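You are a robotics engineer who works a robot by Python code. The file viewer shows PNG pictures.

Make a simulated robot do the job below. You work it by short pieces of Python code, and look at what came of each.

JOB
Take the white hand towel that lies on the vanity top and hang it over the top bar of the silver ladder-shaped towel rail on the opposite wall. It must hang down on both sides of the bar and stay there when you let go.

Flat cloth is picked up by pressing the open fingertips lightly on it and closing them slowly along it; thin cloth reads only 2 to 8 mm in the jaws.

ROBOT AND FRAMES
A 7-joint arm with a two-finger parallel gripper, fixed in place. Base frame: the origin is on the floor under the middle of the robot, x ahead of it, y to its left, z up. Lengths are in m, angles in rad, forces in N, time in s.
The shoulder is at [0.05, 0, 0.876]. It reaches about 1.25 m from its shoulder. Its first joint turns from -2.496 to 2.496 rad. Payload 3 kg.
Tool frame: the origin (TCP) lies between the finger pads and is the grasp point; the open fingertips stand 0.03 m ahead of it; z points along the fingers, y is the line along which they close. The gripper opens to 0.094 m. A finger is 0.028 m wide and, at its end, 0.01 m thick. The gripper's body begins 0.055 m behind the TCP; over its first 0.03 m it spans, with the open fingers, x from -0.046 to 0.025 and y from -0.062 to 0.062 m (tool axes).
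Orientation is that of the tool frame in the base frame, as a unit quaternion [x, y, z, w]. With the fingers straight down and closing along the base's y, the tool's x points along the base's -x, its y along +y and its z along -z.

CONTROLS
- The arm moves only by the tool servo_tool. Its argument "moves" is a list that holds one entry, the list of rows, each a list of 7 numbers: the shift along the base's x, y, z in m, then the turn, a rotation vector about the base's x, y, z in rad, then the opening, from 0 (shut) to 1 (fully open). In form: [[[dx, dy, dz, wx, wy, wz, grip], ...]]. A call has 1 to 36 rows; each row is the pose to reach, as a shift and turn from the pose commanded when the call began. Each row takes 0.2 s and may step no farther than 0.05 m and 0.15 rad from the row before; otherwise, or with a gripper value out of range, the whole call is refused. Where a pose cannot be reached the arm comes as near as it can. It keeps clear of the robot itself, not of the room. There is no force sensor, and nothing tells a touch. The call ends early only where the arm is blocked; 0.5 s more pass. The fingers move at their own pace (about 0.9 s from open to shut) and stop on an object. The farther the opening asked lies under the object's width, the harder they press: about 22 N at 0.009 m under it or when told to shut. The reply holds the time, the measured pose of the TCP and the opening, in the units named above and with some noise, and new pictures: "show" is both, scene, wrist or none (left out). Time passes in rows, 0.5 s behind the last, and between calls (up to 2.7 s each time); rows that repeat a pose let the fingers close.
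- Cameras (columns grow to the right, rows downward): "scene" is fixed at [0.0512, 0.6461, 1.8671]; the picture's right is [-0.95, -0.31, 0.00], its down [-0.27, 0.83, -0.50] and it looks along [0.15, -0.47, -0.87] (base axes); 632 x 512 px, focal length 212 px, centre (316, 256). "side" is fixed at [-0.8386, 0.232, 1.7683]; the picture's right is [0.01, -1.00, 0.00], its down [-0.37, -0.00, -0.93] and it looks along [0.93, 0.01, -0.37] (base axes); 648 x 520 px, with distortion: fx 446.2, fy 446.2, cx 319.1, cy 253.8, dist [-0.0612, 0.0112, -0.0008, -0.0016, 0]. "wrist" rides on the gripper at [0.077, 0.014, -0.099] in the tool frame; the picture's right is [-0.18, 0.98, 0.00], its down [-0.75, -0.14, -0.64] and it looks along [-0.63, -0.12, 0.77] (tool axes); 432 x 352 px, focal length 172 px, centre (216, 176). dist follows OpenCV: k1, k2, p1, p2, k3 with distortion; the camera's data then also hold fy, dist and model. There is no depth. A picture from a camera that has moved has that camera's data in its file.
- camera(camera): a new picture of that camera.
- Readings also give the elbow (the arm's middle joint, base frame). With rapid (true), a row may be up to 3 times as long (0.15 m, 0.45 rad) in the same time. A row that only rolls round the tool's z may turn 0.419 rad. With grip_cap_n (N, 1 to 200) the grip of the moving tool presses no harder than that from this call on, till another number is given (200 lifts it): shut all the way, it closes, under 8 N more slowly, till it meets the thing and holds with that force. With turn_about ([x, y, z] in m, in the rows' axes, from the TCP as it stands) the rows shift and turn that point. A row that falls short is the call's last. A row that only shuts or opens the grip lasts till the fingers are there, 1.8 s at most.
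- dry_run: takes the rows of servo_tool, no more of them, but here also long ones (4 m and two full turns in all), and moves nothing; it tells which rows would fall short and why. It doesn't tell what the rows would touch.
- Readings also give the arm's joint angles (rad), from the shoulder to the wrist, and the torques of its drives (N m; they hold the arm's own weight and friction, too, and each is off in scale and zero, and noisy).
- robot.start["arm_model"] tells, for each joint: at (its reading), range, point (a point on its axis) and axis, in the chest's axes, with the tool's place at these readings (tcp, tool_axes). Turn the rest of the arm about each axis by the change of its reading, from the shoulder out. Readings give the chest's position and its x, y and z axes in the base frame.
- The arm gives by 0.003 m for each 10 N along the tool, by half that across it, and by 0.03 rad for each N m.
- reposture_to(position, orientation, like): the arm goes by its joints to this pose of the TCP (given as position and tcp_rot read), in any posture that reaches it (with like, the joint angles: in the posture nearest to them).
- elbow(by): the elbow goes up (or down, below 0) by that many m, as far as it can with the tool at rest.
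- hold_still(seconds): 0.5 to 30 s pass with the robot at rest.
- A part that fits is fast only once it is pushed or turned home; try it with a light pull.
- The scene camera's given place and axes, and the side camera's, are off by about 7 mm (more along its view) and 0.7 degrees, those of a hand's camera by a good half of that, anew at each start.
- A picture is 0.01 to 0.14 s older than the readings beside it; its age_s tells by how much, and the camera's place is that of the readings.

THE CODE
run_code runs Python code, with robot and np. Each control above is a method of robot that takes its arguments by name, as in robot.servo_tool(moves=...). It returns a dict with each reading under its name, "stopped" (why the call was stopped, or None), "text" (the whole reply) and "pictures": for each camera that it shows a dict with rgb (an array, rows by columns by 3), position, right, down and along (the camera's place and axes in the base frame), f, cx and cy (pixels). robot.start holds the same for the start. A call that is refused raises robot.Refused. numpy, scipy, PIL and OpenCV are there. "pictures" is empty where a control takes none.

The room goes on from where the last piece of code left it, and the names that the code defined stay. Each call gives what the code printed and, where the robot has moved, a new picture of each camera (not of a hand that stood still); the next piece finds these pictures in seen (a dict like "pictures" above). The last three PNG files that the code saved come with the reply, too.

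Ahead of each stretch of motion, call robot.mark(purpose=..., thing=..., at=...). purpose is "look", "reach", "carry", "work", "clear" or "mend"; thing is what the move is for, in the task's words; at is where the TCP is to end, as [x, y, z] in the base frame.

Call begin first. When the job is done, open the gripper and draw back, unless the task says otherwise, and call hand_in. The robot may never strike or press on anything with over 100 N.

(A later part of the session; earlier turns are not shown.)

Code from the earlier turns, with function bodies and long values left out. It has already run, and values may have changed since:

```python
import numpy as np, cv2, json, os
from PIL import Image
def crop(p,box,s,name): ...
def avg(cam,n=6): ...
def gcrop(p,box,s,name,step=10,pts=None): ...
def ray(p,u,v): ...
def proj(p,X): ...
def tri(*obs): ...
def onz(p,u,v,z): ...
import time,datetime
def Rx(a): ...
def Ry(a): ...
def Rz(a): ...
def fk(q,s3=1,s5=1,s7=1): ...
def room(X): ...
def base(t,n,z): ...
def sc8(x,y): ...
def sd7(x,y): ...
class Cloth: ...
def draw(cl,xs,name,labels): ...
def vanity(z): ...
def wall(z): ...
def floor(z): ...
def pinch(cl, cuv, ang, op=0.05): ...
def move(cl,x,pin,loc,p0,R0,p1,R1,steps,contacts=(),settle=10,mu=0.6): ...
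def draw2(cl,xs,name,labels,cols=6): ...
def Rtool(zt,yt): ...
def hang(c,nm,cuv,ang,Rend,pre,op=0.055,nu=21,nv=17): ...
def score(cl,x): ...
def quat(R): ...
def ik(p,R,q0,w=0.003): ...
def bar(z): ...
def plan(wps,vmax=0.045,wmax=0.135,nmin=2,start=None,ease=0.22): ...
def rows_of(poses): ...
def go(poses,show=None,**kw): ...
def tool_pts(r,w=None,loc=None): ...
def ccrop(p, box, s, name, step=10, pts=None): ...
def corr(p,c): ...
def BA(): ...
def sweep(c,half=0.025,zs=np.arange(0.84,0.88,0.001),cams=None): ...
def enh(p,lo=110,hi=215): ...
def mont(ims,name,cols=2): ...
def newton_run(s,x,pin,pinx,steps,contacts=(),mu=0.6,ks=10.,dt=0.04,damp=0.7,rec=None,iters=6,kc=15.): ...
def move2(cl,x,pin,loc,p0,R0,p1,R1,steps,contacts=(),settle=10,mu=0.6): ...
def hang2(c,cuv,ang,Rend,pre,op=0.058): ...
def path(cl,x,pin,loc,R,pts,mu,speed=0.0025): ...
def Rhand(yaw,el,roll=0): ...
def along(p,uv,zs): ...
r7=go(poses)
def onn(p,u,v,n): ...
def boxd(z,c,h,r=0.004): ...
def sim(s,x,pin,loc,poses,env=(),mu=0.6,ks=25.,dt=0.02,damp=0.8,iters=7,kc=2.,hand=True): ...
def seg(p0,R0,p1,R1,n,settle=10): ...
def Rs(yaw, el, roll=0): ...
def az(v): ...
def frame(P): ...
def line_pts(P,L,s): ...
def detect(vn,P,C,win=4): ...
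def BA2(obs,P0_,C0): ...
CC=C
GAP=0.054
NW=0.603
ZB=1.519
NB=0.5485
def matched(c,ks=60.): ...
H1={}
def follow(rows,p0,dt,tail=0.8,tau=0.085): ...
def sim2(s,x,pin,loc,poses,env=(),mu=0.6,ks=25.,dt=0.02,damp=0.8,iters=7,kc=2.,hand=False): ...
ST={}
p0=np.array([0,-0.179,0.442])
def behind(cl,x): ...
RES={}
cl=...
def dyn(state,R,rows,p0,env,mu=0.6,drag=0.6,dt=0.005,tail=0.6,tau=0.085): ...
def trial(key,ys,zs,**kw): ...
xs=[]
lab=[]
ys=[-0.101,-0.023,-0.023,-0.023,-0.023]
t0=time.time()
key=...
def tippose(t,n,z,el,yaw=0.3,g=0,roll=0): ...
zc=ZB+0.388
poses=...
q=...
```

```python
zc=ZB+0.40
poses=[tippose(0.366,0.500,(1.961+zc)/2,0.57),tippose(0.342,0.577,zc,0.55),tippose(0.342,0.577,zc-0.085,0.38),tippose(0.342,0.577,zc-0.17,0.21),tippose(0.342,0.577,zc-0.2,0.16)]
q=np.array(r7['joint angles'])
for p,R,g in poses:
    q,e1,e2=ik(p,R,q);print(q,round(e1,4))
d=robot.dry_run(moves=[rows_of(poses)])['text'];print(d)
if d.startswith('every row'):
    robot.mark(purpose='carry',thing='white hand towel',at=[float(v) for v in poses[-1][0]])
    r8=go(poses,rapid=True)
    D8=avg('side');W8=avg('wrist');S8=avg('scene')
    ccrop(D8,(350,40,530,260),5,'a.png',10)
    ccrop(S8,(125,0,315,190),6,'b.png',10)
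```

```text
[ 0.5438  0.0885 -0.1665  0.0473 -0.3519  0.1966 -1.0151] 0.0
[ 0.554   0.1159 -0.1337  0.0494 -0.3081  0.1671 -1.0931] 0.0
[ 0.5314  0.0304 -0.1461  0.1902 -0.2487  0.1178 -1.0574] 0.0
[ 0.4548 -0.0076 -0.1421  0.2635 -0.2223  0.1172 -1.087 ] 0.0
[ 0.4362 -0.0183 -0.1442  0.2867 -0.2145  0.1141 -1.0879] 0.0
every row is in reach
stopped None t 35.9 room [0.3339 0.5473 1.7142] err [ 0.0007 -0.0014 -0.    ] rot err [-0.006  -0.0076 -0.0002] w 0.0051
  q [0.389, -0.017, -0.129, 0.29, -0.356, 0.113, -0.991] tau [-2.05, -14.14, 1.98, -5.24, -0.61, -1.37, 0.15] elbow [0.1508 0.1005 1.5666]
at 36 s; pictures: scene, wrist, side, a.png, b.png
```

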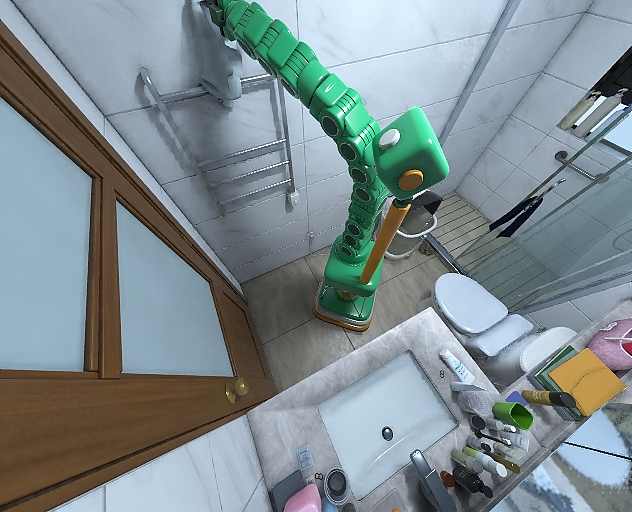

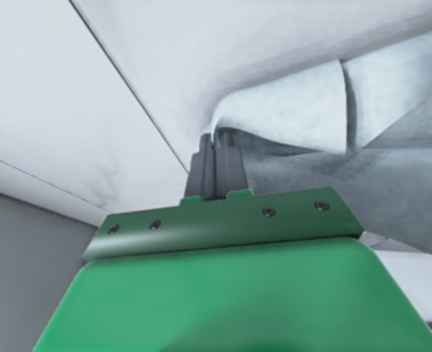

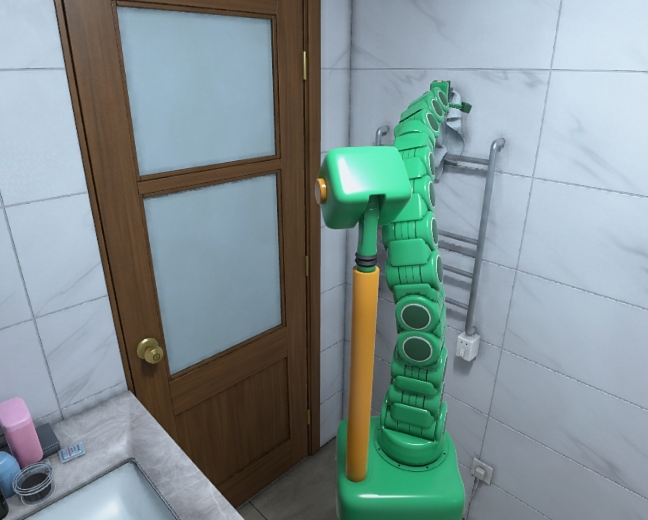

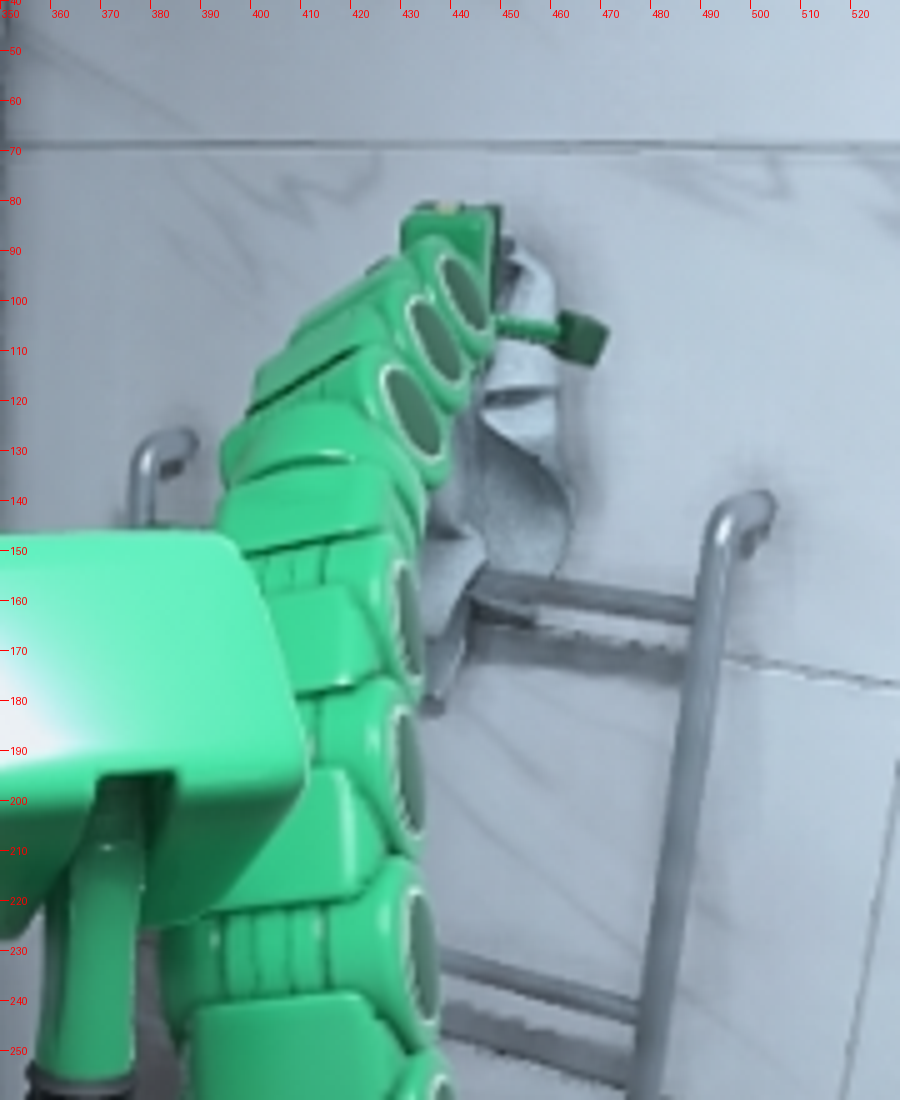

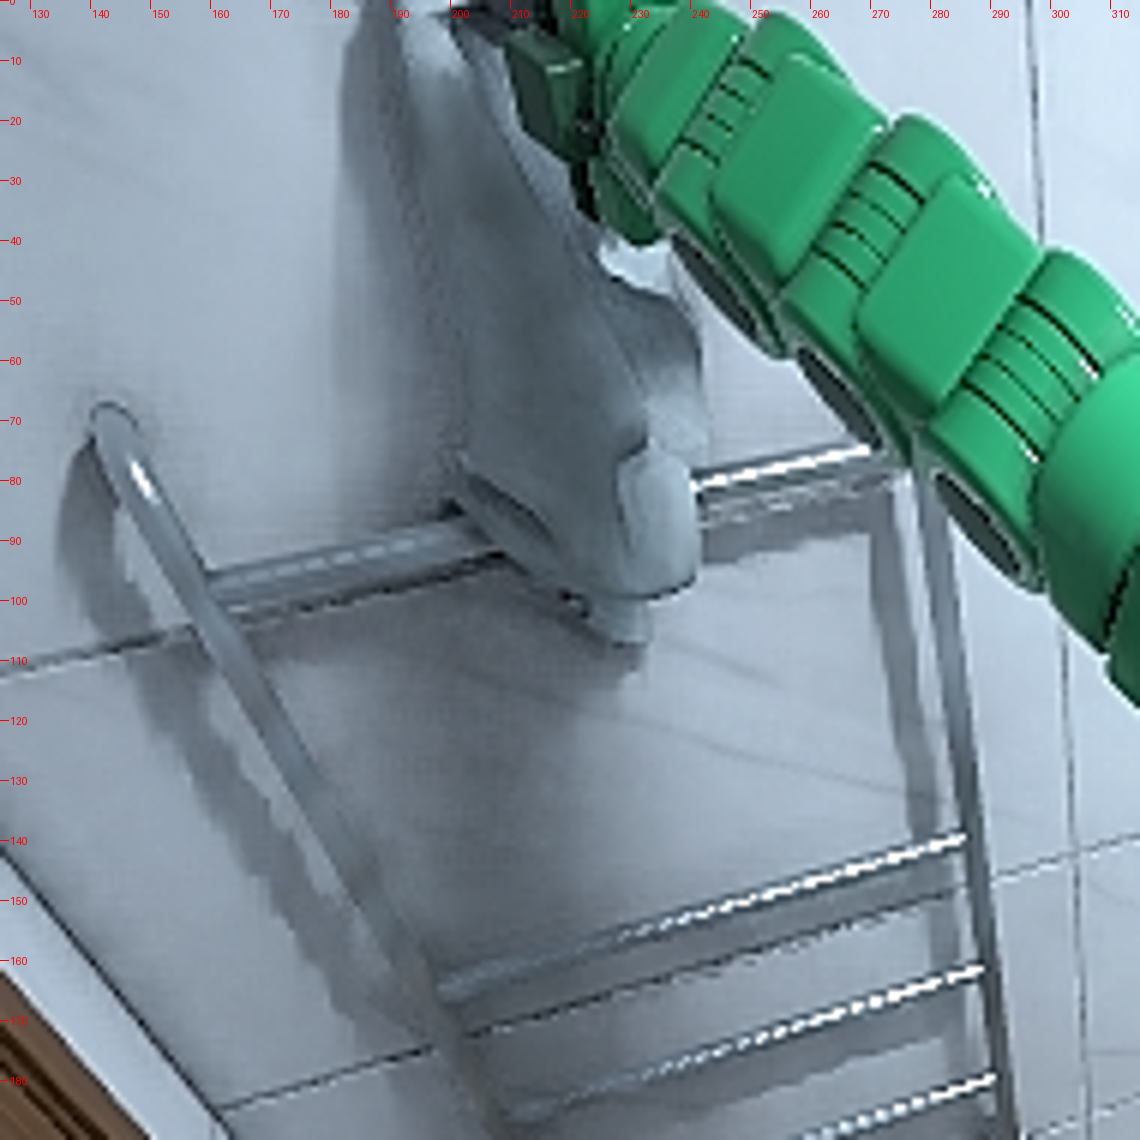

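```python
D8=avg('side',16);S8=avg('scene',16);W8=avg('wrist')
ccrop(enh(S8,50,170),(185,50,255,120),16,'a.png',10)
ccrop(enh(D8,60,200),(420,115,475,195),14,'b.png',10)
ccrop(W8,(200,0,432,280),4,'c.png',20)
s8=corr(S8,CC[0]);d8=corr(D8,CC[1])
print(room(tri((s8,(230,107.5)),(d8,(437,183)))[0]),tri((s8,(230,107.5)),(d8,(437,183)))[1])
print(room(tri((s8,(239,76)),(d8,(446,149)))[0]),tri((s8,(239,76)),(d8,(446,149)))[1])
print(room(tri((s8,(240.5,96)),(d8,(443,165)))[0]),tri((s8,(240.5,96)),(d8,(443,165)))[1])
```

```text
[0.3699 0.6074 1.4158] [0.0048, 0.0048]
[0.3124 0.5397 1.5406] [0.0023, 0.0023]
[0.3237 0.5471 1.4828] [0.0065, 0.0065]
at 36 s; pictures: a.png, b.png, c.png
```

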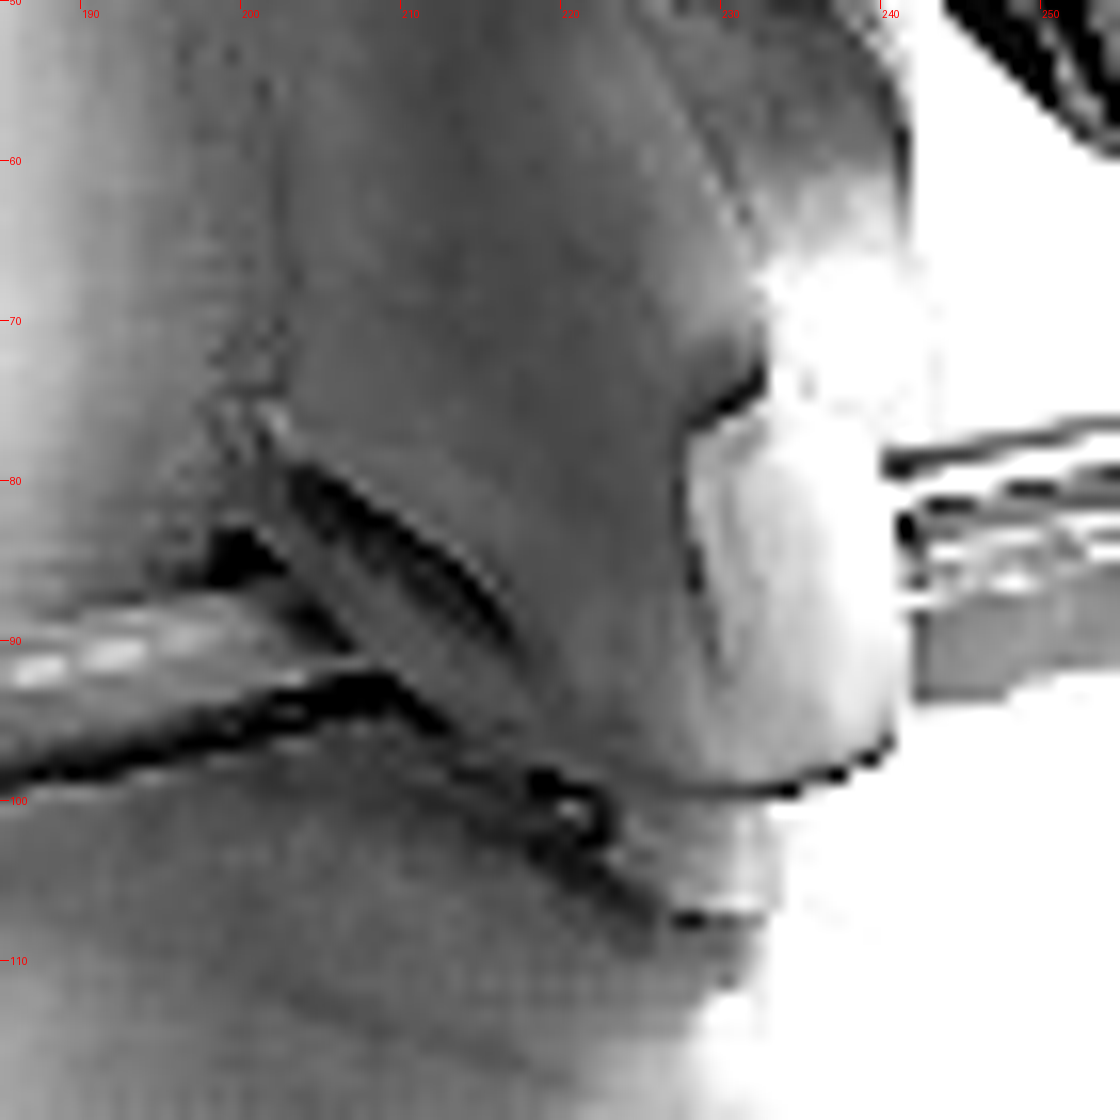

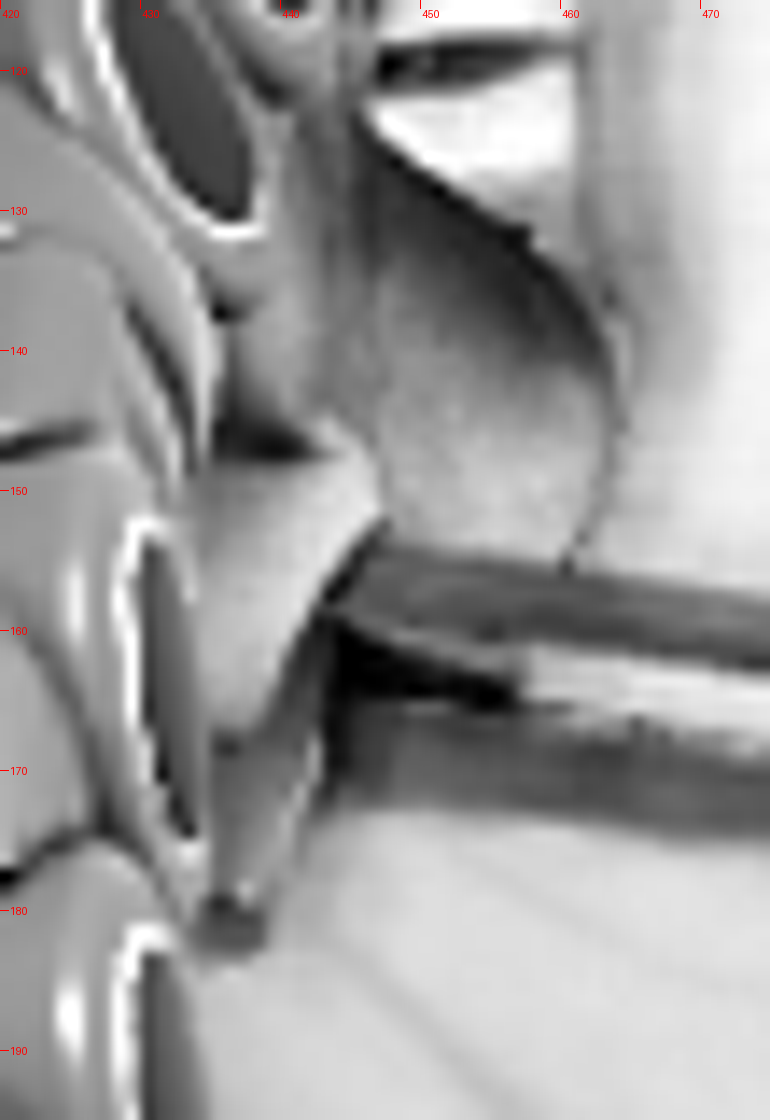

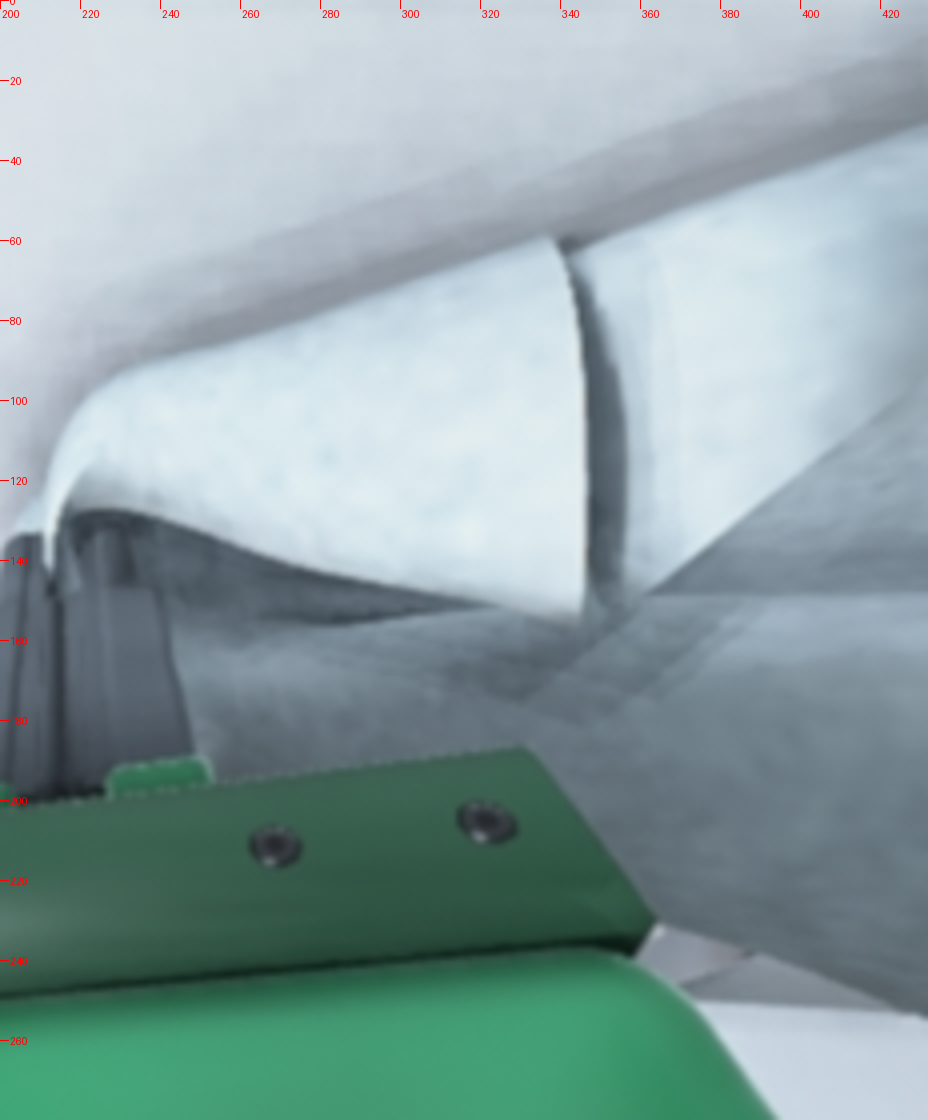

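```python
tgt=tippose(0.342,0.580,1.82,0.34)
robot.mark(purpose='mend',thing='white hand towel',at=[float(v) for v in tgt[0]])
r9=go(plan([tgt],vmax=0.022))
D9=avg('side',10);S9=avg('scene',10)
ccrop(S9,(165,0,285,140),8,'a.png',10)
ccrop(enh(S9,50,170),(185,50,255,120),14,'b.png',10)
ccrop(D9,(400,80,500,200),8,'c.png',10)
```

```text
stopped None t 37.8 room [0.3349 0.5538 1.8094] err [ 0.0012  0.0008 -0.0006] rot err [ 0.0016  0.0022 -0.0033] w 0.0052
  q [0.424, 0.033, -0.113, 0.195, -0.396, 0.133, -1.016] tau [-1.27, -15.59, 3.5, -5.98, -0.73, -0.91, 0.13] elbow [0.1601 0.1454 1.5738]
at 39 s; pictures: scene, wrist, side, a.png, b.png, c.png
```

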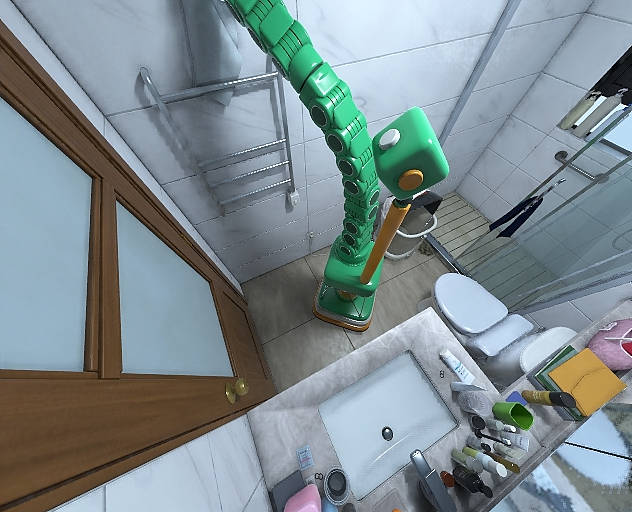

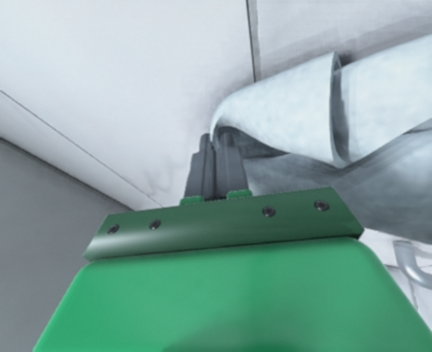

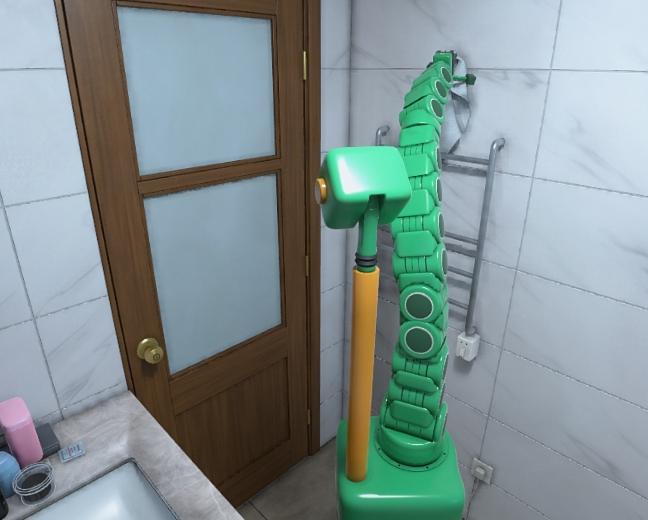

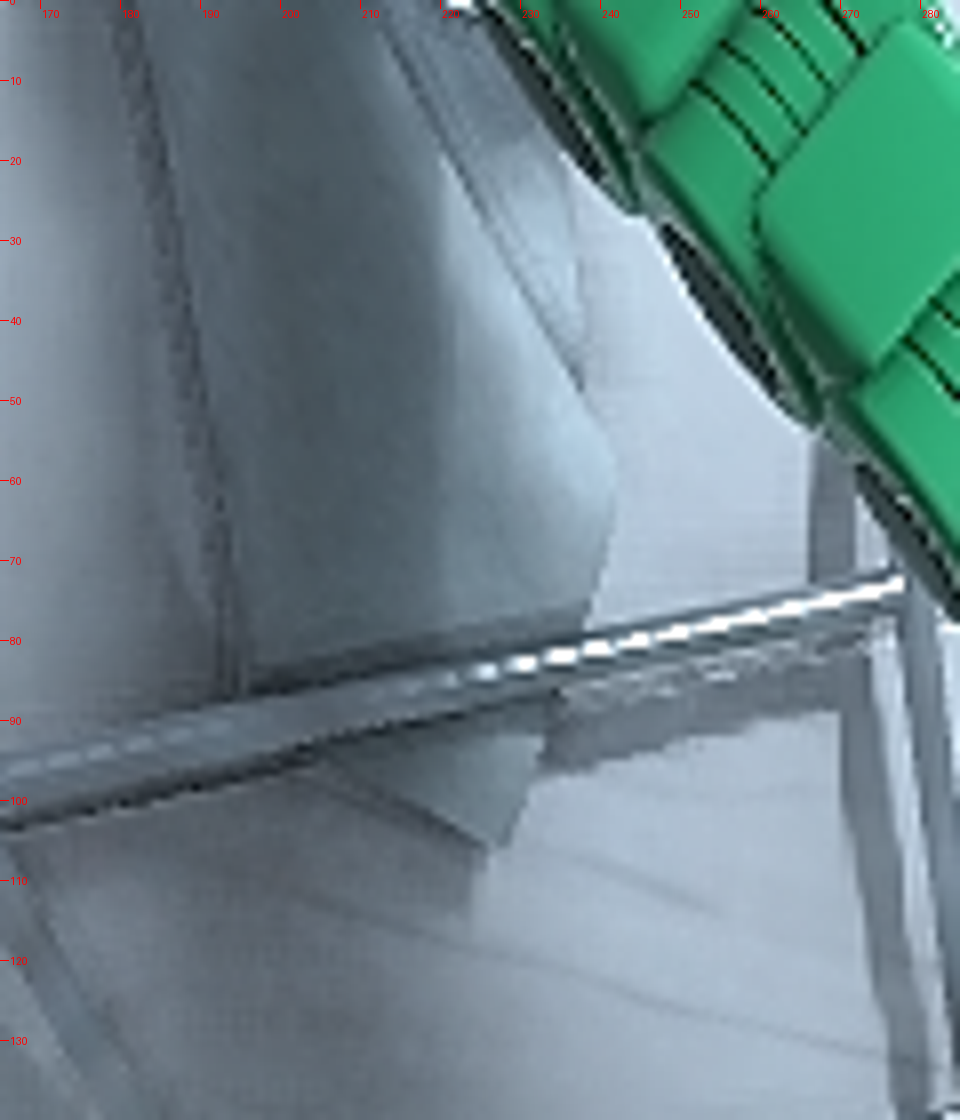

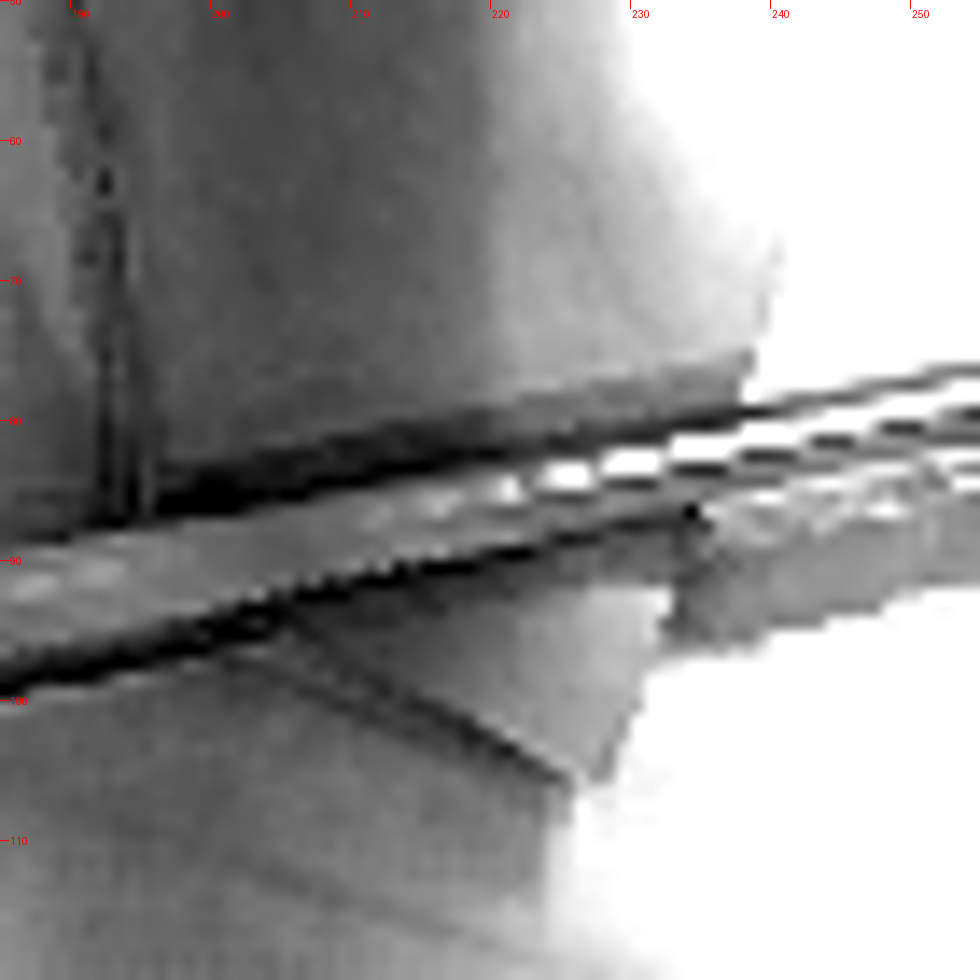

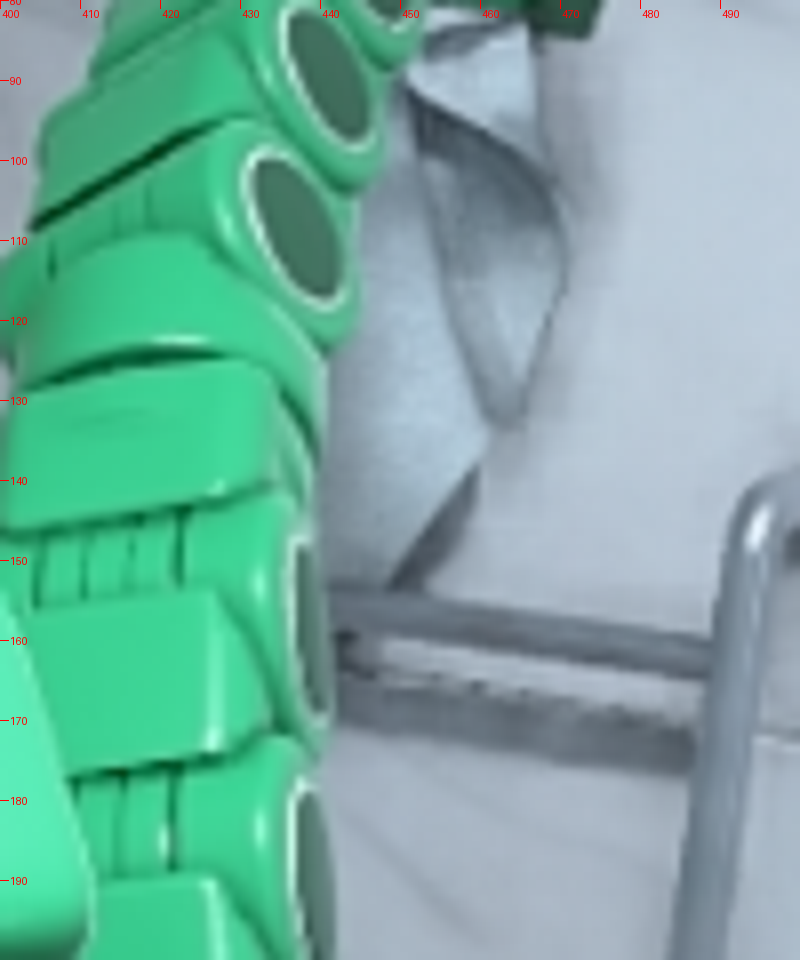

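```python
tgt=tippose(0.342,0.581,1.675,0.06)
poses=plan([tgt],vmax=0.016);print(len(poses),robot.dry_run(moves=[rows_of(poses)])['text'])
robot.mark(purpose='carry',thing='white hand towel',at=[float(v) for v in tgt[0]])
r10=go(poses)
D10=avg('side',10);S10=avg('scene',10)
ccrop(S10,(165,10,285,170),7,'a.png',10)
ccrop(D10,(400,80,500,240),7,'c.png',10)
```

```text
11 every row is in reach
stopped None t 41.8 room [0.333  0.5524 1.6722] err [-0.0002  0.0001 -0.001 ] rot err [-0.0001 -0.0017 -0.0006] w 0.0052
  q [0.335, -0.021, -0.11, 0.307, -0.372, 0.133, -1.014] tau [-1.49, -15.69, 2.0, -4.81, -0.71, -1.71, 0.16] elbow [0.1401 0.0996 1.5673]
at 42 s; pictures: scene, wrist, side, a.png, c.png
```

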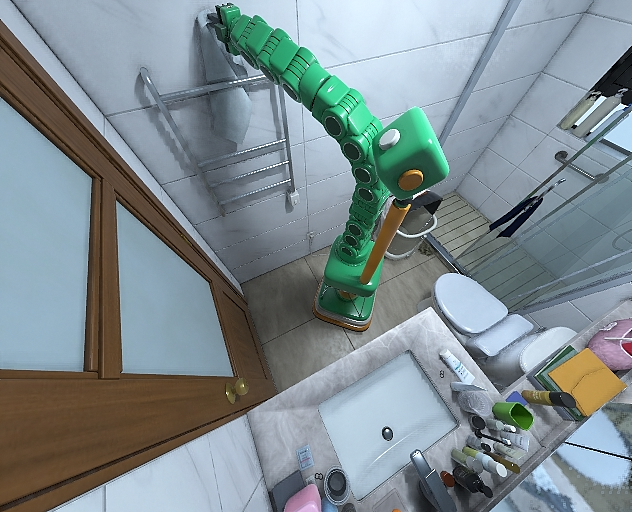

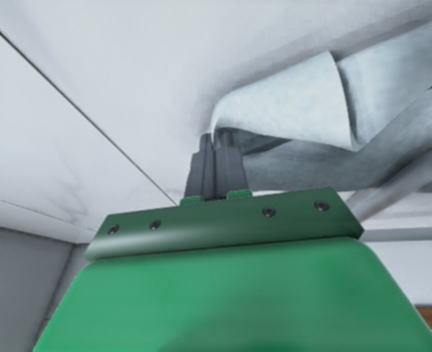

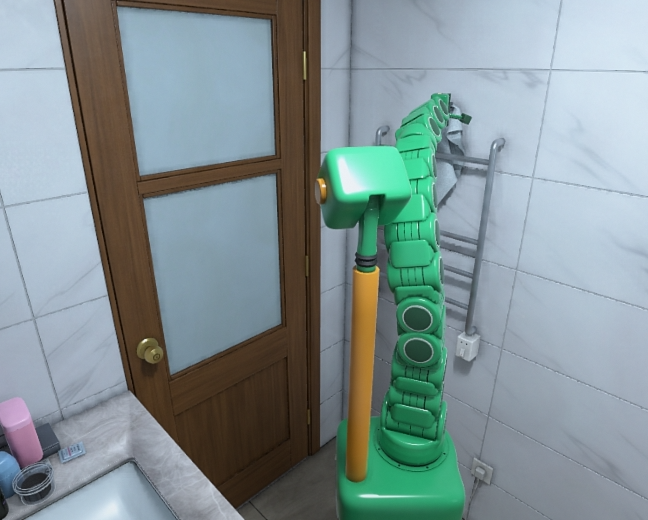

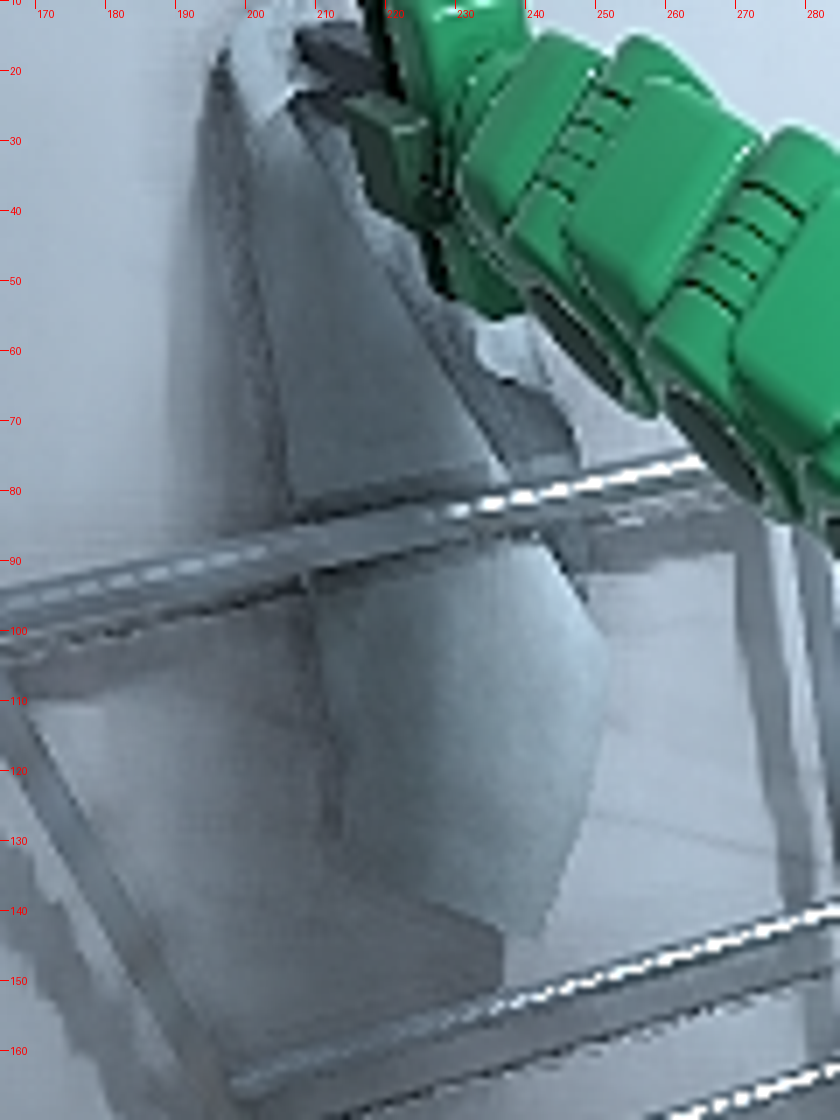

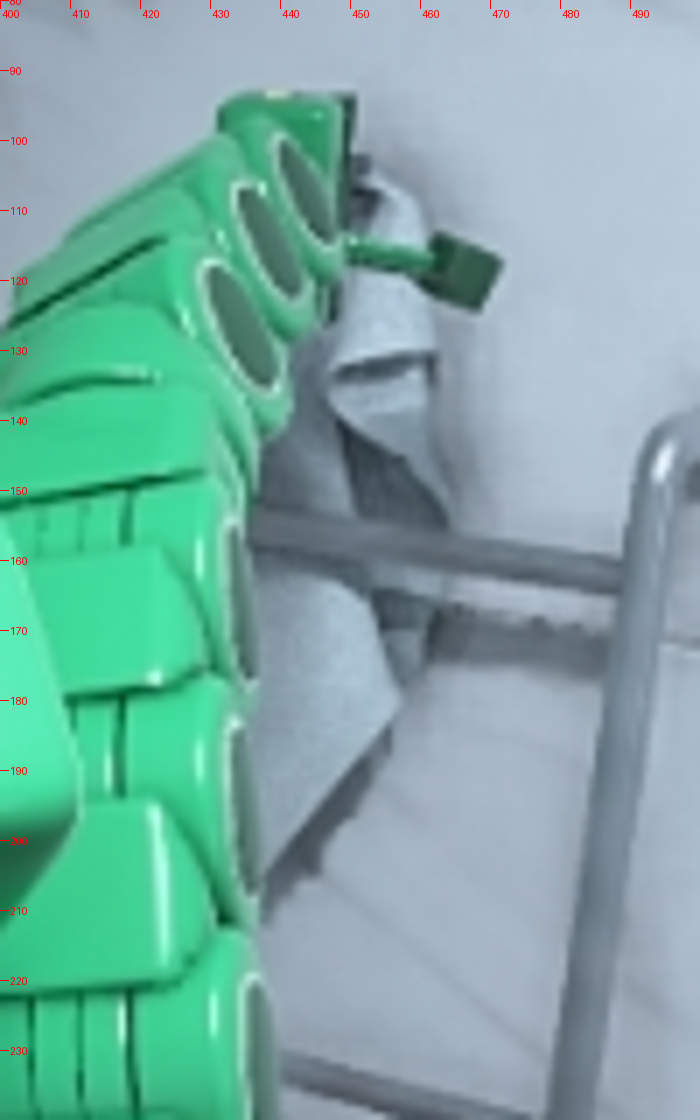

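```python
cl,x,_,_=H1[0.02];o=np.argsort(-x[:,2]);cm=np.cumsum(cl.m[o])/cl.m.sum();print('depth of 40/50/60 % of the mass',[round(-x[o[np.searchsorted(cm,f)],2],3) for f in (.4,.5,.6)])
def arc(phi,r,el,g=0,yaw=0.3,t=0.345):
    a=np.deg2rad(phi);return tippose(t,NB-r*np.sin(a),ZB+r*np.cos(a),el,yaw,g)
wps=[arc(25,0.156,-0.03),arc(60,0.157,-0.15),arc(95,0.158,-0.28),arc(125,0.158,-0.38),arc(148,0.158,-0.42)]
poses=plan(wps,vmax=0.028);print(len(poses),robot.dry_run(moves=[rows_of(poses)])['text'])
q=np.array(r10['joint angles']);head=np.array([-0.035,0.155,1.56])
for p,R,g in poses[::2]+[poses[-1]]:
    q,e1,e2=ik(p,R,q);pts=fk(q)[2];print(room(p),q,round(e1,4),'to head',round(np.linalg.norm(pts-head,axis=1).min(),3),'to post',round(np.linalg.norm(pts[pts[:,2]<1.45][:,:2]-[-0.055,0.155],axis=1).min(),3))
```

```text
depth of 40/50/60 % of the mass [np.float64(0.134), np.float64(0.16), np.float64(0.183)]
20 every row is in reach
[0.3333 0.5493 1.6732] [ 0.331  -0.0233 -0.1108  0.3088 -0.369   0.135  -1.0139] 0.0 to head 0.186 to post 0.153
[0.3342 0.5244 1.673 ] [ 0.3041 -0.0366 -0.1176  0.3139 -0.3588  0.1509 -1.0146] 0.0 to head 0.168 to post 0.141
[0.3357 0.4755 1.6679] [ 0.2498 -0.0622 -0.1356  0.3251 -0.3347  0.181  -1.0097] 0.0 to head 0.133 to post 0.116
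[0.3364 0.4257 1.646 ] [ 0.183  -0.0909 -0.1624  0.3456 -0.3009  0.2091 -0.9937] 0.0 to head 0.101 to post 0.086
[0.3362 0.3875 1.6071] [ 0.1096 -0.1161 -0.1933  0.3742 -0.2621  0.2272 -0.9686] 0.0 to head 0.086 to post 0.069
[0.3363 0.3662 1.5569] [ 0.0375 -0.1335 -0.2228  0.4078 -0.2249  0.2322 -0.9383] 0.0 to head 0.076 to post 0.066
[0.3365 0.365  1.5024] [-0.0146 -0.1399 -0.2394  0.4409 -0.1976  0.2244 -0.914 ] 0.0 to head 0.078 to post 0.069
[0.3367 0.3842 1.4514] [-0.021  -0.1342 -0.2339  0.4681 -0.1875  0.2043 -0.9069] 0.0 to head 0.094 to post 0.07
[0.3368 0.4167 1.4148] [ 0.0196 -0.1203 -0.2153  0.4846 -0.1943  0.1745 -0.9148] 0.0 to head 0.1 to post 0.071
[0.3369 0.4361 1.3992] [ 0.0496 -0.1107 -0.2032  0.4894 -0.201   0.1591 -0.9233] 0.0 to head 0.107 to post 0.076
[0.3369 0.4386 1.3972] [ 0.0535 -0.1094 -0.2015  0.4899 -0.2019  0.1573 -0.9246] 0.0 to head 0.109 to post 0.076
at 42 s; pictures: scene, wrist, side
```

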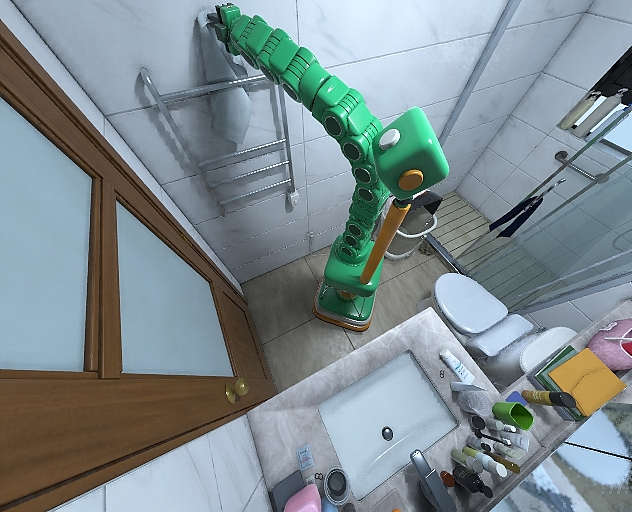

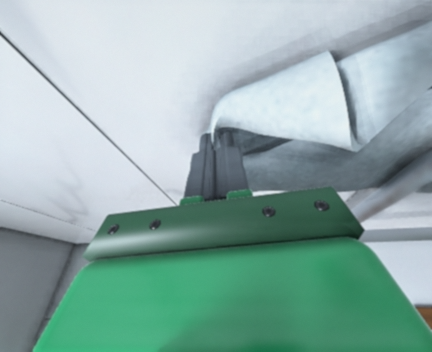

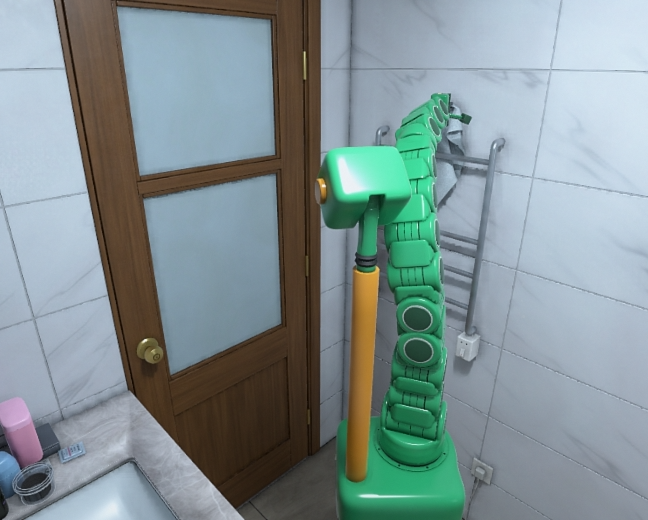

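```python
for els in [(-0.15,-0.45,-0.68,-0.8,-0.82),(-0.2,-0.55,-0.8,-0.92,-0.92)]:
    wps=[arc(ph,r,el,yaw=0.3,t=0.35) for ph,r,el in zip((25,60,95,125,148),(0.15,0.146,0.144,0.143,0.143),els)]
    poses=plan(wps,vmax=0.028);print(len(poses),robot.dry_run(moves=[rows_of(poses)])['text'])
    q=np.array(r10['joint angles'])
    for p,R,g in poses[::2]+[poses[-1]]:
        q,e1,e2=ik(p,R,q);pts=fk(q)[2]
        L=np.array([[x,y,z] for x in(-0.046,0.025) for y in(-0.062,0.062) for z in(-0.055,-0.12)]+[[0.095,y,-0.09] for y in(0,0.03)]);B=room(p+L@R.T)
        print(room(p),q,round(e1,4),'head',round(np.linalg.norm(pts-head,axis=1).min(),3),'post',round(np.linalg.norm(pts[pts[:,2]<1.45][:,:2]-[-0.055,0.155],axis=1).min(),3),'body-bar',round(np.hypot(B[:,1]-NB,B[:,2]-ZB).min(),3))
```

```text
19 every row is in reach
[0.3335 0.5492 1.6732] [ 0.3279 -0.0228 -0.1095  0.3077 -0.3694  0.1375 -1.0168] 0.0 head 0.187 post 0.154 body-bar 0.098
[0.336  0.524  1.6725] [ 0.2849 -0.0318 -0.1091  0.3039 -0.354   0.171  -1.0396] 0.0 head 0.172 post 0.146 body-bar 0.115
[0.3402 0.4759 1.666 ] [ 0.2137 -0.0471 -0.1164  0.296  -0.3172  0.2351 -1.0691] 0.0 head 0.145 post 0.132 body-bar 0.153
[0.3419 0.4287 1.6427] [ 0.1409 -0.0552 -0.1211  0.2797 -0.2629  0.3239 -1.1051] 0.0 head 0.128 post 0.122 body-bar 0.195
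[0.342  0.3948 1.6024] [ 0.0893 -0.0557 -0.121   0.2681 -0.2076  0.4059 -1.1228] 0.0 head 0.124 post 0.121 body-bar 0.226
[0.3427 0.3815 1.5514] [ 0.0605 -0.0577 -0.1181  0.2817 -0.1652  0.4406 -1.1169] 0.0 head 0.124 post 0.121 body-bar 0.204
[0.3435 0.3891 1.4993] [ 0.0528 -0.0558 -0.1075  0.3057 -0.1396  0.4428 -1.1149] 0.0 head 0.134 post 0.127 body-bar 0.164
[0.3439 0.4155 1.4536] [ 0.0684 -0.0475 -0.0905  0.3291 -0.135   0.4227 -1.1258] 0.0 head 0.152 post 0.14 body-bar 0.121
[0.3439 0.4433 1.4276] [ 0.0911 -0.0389 -0.0778  0.3437 -0.1438  0.3963 -1.1382] 0.0 head 0.169 post 0.149 body-bar 0.091
[0.344  0.4532 1.4197] [ 0.0996 -0.0351 -0.0733  0.3471 -0.1473  0.3883 -1.1434] 0.0 head 0.175 post 0.152 body-bar 0.082
[0.344  0.4532 1.4197] [ 0.0996 -0.0351 -0.0733  0.3471 -0.1473  0.3883 -1.1434] 0.0 head 0.175 post 0.152 body-bar 0.082
18 every row is in reach
[0.3335 0.5489 1.6732] [ 0.326  -0.0226 -0.1087  0.307  -0.3691  0.1392 -1.0191] 0.0 head 0.187 post 0.154 body-bar 0.099
[0.3363 0.5209 1.6729] [ 0.272  -0.0303 -0.1046  0.2978 -0.3487  0.1853 -1.0563] 0.0 head 0.172 post 0.148 body-bar 0.119
[0.3406 0.4692 1.6654] [ 0.1916 -0.0407 -0.1081  0.2774 -0.301   0.2737 -1.1039] 0.0 head 0.149 post 0.138 body-bar 0.163
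[0.3422 0.4213 1.6377] [ 0.1217 -0.0371 -0.1074  0.2416 -0.2385  0.3943 -1.1493] 0.0 head 0.143 post 0.138 body-bar 0.207
[0.3426 0.3906 1.5918] [ 0.0799 -0.0288 -0.1022  0.2219 -0.1836  0.4883 -1.1587] 0.0 head 0.147 post 0.145 body-bar 0.222
[0.3437 0.384  1.5369] [ 0.0614 -0.0289 -0.0944  0.2412 -0.143   0.514  -1.1471] 0.0 head 0.152 post 0.148 body-bar 0.183
[0.3445 0.3994 1.4836] [ 0.0639 -0.0247 -0.0794  0.2685 -0.1217  0.5075 -1.1486] 0.0 head 0.167 post 0.157 body-bar 0.137
[0.3447 0.4313 1.4423] [ 0.0847 -0.0188 -0.0645  0.2968 -0.1254  0.472  -1.1617] 0.0 head 0.185 post 0.163 body-bar 0.094
[0.3446 0.4526 1.4238] [ 0.1007 -0.0143 -0.0569  0.3102 -0.1338  0.447  -1.1708] 0.0 head 0.196 post 0.168 body-bar 0.074
[0.3446 0.4554 1.4216] [ 0.1028 -0.0135 -0.0559  0.3115 -0.1349  0.4443 -1.1721] 0.0 head 0.198 post 0.168 body-bar 0.072
at 42 s; pictures: scene, wrist, side
```

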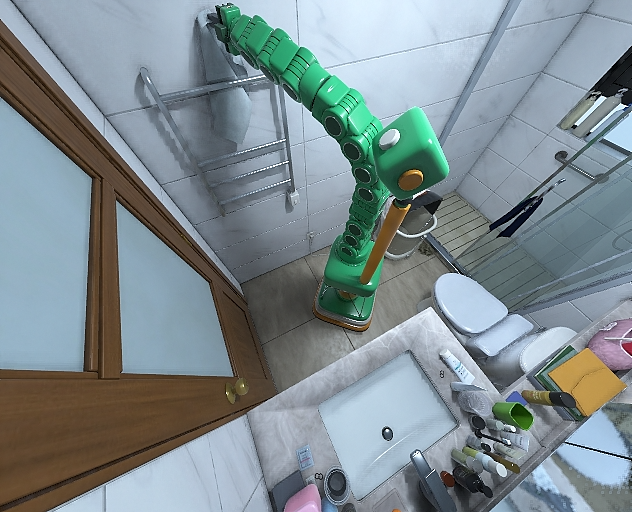

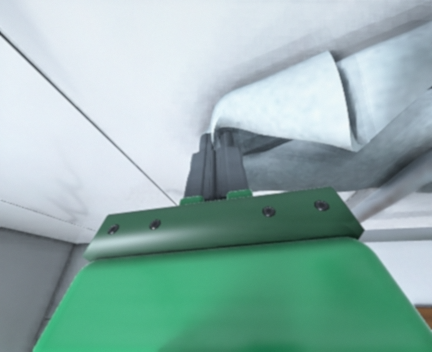

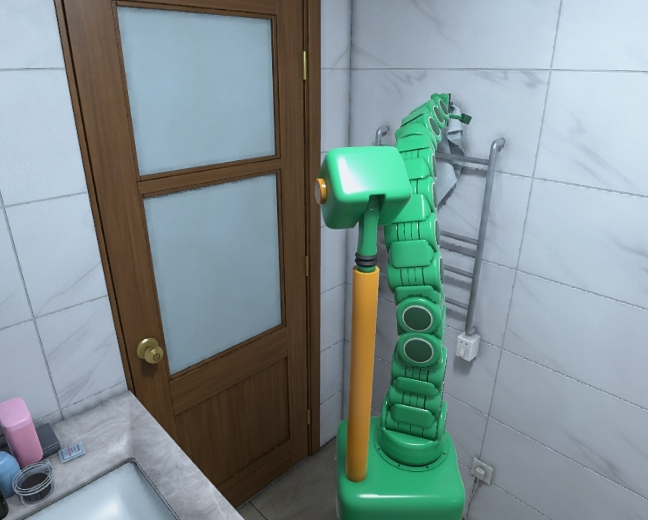

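```python
wps=[arc(ph,r,el,yaw=0.3,t=0.35) for ph,r,el in zip((25,60,95,125,147),(0.15,0.145,0.142,0.14,0.14),(-0.2,-0.55,-0.8,-0.88,-0.85))]
poses=plan(wps,vmax=0.028);d=robot.dry_run(moves=[rows_of(poses)])['text'];print(len(poses),d)
if d.startswith('every row'):
    robot.mark(purpose='carry',thing='white hand towel',at=[float(v) for v in poses[-1][0]])
    r11=go(poses)
    D11=avg('side',10);S11=avg('scene',10);W11=avg('wrist')
    ccrop(S11,(165,40,295,180),7,'a.png',10)
    ccrop(D11,(390,110,500,250),7,'b.png',10)
    ccrop(W11,(0,0,432,352),2,'c.png',20)
```

```text
18 every row is in reach
stopped None t 47.0 room [0.3448 0.4515 1.4233] err [ 0.0006 -0.0019 -0.0008] rot err [-0.0029  0.0016  0.0029] w 0.0051
  q [-0.079, -0.026, 0.014, 0.333, -0.401, 0.422, -1.026] tau [-1.53, -16.46, -3.5, -5.07, -1.06, -1.39, 0.12] elbow [0.1101 0.1119 1.5663]
at 52 s; pictures: scene, wrist, side, a.png, b.png, c.png
```

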